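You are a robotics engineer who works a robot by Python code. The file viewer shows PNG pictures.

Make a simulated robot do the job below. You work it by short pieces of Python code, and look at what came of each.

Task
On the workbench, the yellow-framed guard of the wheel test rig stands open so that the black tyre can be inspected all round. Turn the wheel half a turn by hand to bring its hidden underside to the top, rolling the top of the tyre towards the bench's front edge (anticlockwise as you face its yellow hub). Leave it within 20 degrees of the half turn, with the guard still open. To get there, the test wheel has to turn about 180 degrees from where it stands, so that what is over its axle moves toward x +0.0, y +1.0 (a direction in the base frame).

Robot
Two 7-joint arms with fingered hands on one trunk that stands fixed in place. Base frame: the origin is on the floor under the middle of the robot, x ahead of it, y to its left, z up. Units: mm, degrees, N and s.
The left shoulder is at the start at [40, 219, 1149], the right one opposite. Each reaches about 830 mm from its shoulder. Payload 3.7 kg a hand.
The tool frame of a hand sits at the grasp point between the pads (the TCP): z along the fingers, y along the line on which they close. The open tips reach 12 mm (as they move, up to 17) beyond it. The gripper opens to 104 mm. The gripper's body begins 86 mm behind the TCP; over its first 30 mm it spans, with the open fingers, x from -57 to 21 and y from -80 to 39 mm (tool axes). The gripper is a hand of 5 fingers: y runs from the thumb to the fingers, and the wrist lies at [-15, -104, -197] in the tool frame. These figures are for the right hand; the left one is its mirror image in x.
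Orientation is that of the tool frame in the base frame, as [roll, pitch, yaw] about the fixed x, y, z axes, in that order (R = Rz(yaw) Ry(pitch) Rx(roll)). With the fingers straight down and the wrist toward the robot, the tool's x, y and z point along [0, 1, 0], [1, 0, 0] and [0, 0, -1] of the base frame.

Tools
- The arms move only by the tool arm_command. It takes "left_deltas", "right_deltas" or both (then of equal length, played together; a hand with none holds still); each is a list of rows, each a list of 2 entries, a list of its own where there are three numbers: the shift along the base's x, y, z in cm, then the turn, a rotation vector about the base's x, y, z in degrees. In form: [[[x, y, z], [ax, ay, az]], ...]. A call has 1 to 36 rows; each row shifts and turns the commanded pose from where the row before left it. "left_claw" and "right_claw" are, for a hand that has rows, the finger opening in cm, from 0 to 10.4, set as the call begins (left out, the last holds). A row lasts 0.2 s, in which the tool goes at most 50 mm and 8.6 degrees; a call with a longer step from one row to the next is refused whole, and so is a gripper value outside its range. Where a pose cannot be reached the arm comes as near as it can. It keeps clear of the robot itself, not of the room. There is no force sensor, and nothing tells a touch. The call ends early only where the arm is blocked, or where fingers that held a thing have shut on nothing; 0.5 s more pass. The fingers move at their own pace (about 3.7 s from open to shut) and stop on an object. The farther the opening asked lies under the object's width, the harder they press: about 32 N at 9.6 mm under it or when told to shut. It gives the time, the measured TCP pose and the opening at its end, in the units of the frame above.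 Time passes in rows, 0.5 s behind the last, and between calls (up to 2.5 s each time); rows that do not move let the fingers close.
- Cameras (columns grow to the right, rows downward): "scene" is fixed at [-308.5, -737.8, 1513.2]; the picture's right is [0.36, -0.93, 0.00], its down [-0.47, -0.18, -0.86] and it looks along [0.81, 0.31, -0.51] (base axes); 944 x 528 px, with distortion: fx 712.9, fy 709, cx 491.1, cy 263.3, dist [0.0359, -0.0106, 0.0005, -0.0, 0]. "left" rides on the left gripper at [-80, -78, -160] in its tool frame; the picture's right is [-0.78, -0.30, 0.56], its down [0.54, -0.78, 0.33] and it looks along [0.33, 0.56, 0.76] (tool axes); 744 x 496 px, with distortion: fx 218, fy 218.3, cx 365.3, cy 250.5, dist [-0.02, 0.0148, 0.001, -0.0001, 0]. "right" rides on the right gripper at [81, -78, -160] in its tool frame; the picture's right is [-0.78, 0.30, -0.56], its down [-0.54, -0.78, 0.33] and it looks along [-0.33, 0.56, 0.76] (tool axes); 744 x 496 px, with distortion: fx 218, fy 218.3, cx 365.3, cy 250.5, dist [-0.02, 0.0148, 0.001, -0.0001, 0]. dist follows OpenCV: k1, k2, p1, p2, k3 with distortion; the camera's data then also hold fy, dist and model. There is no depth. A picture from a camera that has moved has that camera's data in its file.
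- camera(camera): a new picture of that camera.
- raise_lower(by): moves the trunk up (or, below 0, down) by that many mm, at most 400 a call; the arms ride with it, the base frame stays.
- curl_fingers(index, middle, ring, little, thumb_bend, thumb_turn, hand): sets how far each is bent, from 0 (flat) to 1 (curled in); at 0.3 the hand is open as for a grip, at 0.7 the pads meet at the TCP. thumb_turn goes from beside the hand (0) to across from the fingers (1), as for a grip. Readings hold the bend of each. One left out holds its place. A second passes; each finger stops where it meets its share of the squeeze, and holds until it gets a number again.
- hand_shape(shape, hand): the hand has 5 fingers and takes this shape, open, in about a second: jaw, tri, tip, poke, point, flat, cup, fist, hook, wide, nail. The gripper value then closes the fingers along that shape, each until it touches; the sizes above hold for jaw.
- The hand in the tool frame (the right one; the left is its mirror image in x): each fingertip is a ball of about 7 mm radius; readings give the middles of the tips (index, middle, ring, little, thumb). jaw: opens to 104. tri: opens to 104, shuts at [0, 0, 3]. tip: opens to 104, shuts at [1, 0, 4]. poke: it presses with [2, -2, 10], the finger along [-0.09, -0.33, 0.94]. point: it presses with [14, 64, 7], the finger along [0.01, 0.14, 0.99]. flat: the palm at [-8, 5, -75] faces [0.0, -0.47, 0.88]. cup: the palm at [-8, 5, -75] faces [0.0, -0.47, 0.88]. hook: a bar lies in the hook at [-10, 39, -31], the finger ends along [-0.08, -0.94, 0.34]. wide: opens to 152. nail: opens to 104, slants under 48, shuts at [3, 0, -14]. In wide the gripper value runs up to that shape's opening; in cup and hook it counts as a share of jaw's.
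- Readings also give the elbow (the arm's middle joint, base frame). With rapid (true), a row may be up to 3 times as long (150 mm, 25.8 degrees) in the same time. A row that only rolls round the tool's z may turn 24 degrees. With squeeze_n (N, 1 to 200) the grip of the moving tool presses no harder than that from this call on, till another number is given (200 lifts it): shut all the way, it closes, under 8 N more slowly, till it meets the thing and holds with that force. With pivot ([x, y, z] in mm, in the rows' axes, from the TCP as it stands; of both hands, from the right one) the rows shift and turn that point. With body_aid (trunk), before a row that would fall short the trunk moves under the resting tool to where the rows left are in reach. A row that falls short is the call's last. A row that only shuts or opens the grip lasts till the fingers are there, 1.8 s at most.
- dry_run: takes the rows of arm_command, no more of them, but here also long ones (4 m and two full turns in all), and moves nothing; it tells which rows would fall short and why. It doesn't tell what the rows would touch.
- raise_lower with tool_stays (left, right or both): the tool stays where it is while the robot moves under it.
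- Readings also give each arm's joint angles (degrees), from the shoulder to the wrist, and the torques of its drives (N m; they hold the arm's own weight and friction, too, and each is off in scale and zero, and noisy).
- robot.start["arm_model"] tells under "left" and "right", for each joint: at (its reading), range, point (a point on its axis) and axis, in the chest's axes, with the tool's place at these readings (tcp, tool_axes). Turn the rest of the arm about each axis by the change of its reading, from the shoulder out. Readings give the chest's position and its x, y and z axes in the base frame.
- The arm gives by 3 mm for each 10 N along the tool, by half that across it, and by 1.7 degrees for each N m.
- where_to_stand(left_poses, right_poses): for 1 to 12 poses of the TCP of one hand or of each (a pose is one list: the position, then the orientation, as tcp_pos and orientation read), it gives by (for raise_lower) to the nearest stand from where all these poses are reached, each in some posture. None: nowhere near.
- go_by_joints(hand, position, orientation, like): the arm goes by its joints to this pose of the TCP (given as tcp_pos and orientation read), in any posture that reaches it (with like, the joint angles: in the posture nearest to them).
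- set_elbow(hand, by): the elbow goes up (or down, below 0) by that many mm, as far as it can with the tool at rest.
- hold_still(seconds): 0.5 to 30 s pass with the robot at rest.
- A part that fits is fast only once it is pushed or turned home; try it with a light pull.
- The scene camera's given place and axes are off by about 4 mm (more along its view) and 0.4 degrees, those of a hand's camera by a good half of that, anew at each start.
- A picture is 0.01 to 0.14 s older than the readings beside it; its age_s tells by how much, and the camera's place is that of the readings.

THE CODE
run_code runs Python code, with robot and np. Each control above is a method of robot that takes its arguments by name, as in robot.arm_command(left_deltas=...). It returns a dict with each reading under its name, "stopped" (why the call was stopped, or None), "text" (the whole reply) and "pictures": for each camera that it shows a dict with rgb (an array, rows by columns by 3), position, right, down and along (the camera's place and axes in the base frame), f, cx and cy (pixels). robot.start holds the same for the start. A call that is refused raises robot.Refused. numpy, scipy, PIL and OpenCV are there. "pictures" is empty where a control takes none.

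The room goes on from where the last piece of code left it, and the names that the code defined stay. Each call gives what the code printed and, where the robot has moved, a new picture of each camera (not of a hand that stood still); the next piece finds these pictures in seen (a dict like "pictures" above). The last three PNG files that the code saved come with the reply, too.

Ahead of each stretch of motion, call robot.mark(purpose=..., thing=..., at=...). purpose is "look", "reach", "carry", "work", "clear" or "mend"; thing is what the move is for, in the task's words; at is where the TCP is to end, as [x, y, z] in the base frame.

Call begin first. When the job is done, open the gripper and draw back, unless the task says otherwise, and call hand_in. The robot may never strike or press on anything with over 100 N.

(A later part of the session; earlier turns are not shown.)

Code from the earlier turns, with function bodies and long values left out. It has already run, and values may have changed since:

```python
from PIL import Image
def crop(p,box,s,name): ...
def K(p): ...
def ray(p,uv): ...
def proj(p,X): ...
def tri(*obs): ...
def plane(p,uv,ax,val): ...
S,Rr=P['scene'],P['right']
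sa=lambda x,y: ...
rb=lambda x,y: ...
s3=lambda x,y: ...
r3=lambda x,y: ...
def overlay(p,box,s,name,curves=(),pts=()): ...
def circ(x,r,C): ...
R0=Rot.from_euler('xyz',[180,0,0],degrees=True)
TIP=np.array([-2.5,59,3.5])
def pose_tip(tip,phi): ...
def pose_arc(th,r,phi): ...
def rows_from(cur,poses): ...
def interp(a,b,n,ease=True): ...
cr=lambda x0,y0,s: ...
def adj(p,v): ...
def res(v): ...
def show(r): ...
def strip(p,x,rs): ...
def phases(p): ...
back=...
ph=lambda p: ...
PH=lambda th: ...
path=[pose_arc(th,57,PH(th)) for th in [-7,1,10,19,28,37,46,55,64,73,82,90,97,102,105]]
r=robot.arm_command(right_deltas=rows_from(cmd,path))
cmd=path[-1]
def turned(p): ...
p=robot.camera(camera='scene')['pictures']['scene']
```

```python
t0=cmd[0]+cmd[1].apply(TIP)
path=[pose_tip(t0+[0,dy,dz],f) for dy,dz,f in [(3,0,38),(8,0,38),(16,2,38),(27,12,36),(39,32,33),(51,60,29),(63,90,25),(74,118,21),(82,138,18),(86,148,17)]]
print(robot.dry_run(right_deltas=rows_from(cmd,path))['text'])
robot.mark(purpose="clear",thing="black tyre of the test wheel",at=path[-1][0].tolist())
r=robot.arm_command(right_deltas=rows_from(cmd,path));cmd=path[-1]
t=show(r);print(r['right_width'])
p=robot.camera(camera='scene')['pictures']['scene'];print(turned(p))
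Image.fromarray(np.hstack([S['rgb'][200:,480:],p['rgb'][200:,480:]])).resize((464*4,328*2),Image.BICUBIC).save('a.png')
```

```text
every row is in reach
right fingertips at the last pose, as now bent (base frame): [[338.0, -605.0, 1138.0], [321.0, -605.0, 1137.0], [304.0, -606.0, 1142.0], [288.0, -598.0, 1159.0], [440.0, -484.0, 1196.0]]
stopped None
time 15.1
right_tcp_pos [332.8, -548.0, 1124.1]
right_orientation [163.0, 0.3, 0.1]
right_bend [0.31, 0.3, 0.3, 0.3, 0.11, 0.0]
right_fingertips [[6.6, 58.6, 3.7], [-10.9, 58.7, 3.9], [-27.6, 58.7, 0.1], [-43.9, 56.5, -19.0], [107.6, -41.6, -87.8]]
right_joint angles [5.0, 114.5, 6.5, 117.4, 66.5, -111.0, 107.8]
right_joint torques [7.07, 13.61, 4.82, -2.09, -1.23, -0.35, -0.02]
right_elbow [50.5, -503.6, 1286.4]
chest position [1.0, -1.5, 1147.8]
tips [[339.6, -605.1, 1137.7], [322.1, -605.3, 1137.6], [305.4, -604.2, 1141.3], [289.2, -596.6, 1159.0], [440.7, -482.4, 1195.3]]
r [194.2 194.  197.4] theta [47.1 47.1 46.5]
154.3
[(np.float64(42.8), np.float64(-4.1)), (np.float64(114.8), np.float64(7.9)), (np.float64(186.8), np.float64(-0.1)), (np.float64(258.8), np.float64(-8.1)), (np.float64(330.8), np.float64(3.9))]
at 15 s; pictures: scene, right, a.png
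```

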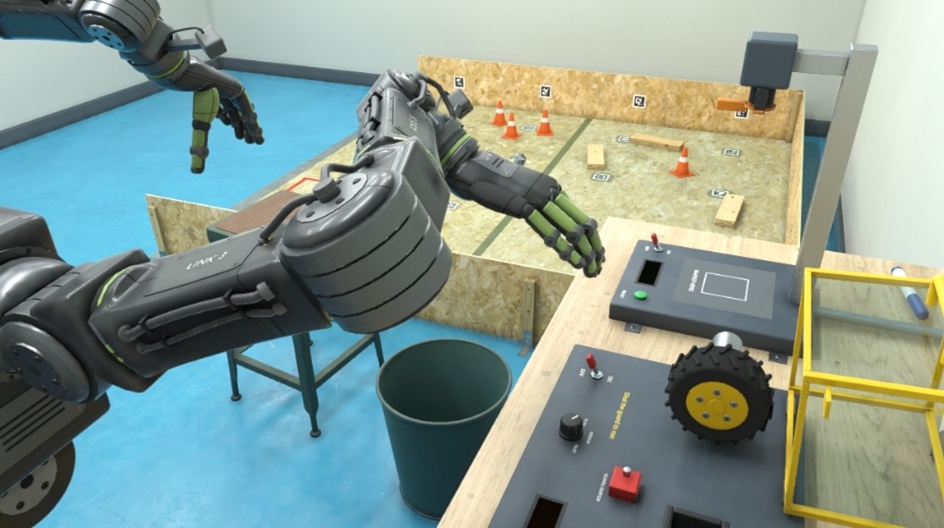

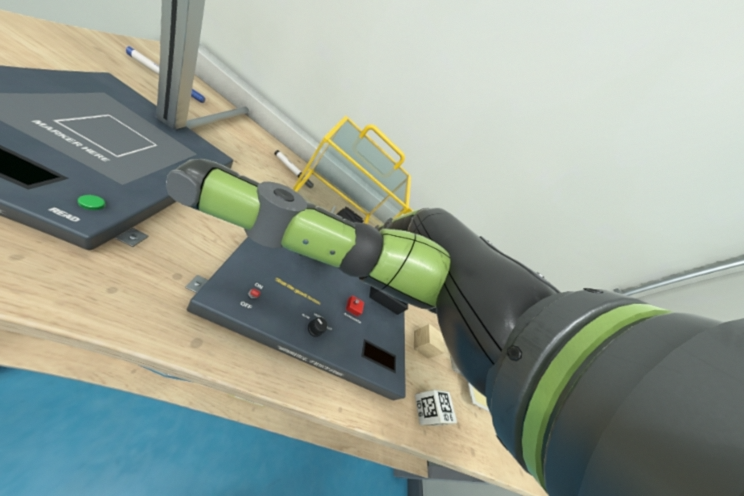

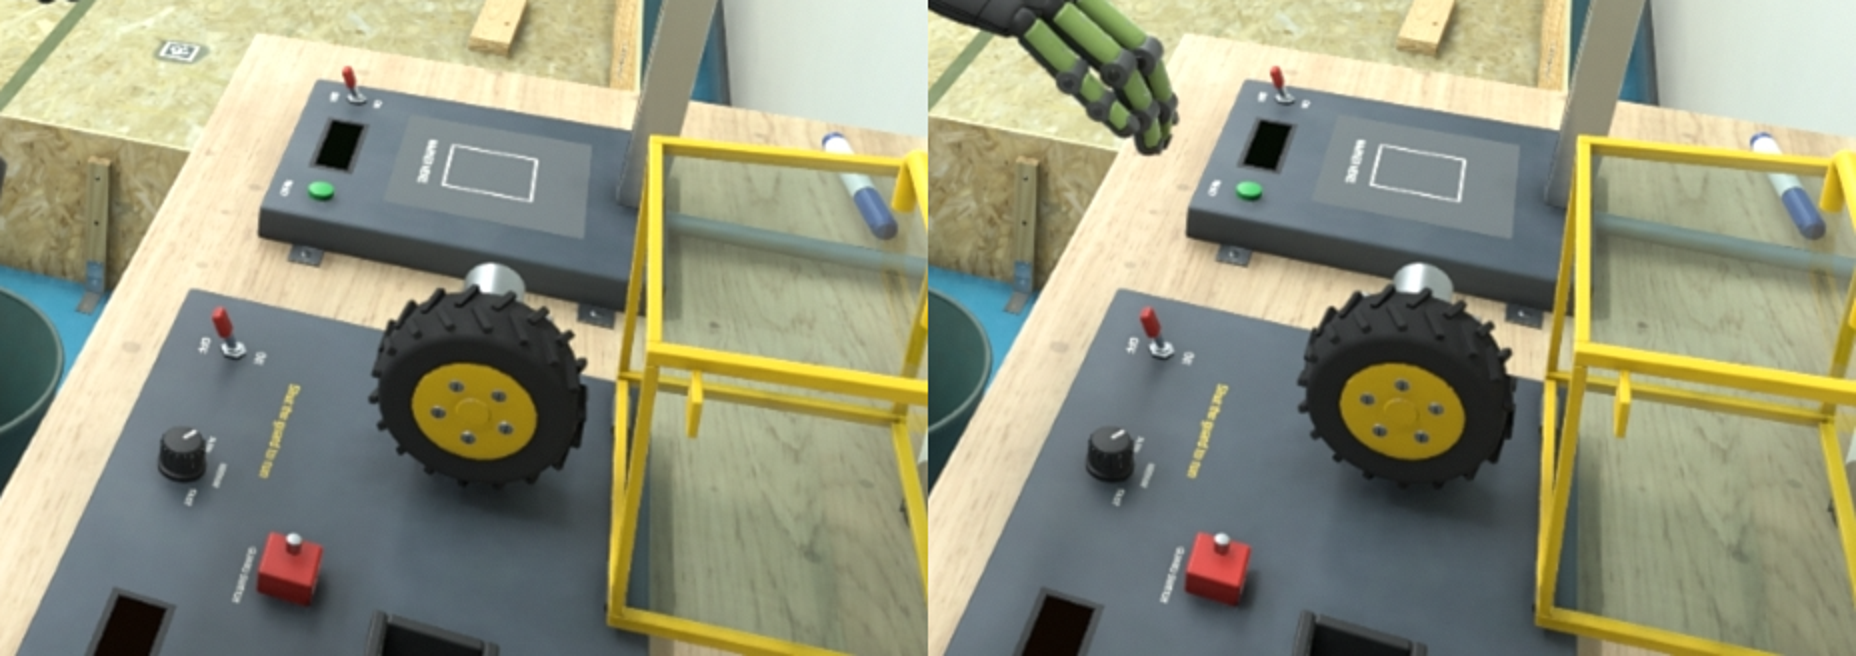

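Request:
hand_in()

```text
Handed in.
```

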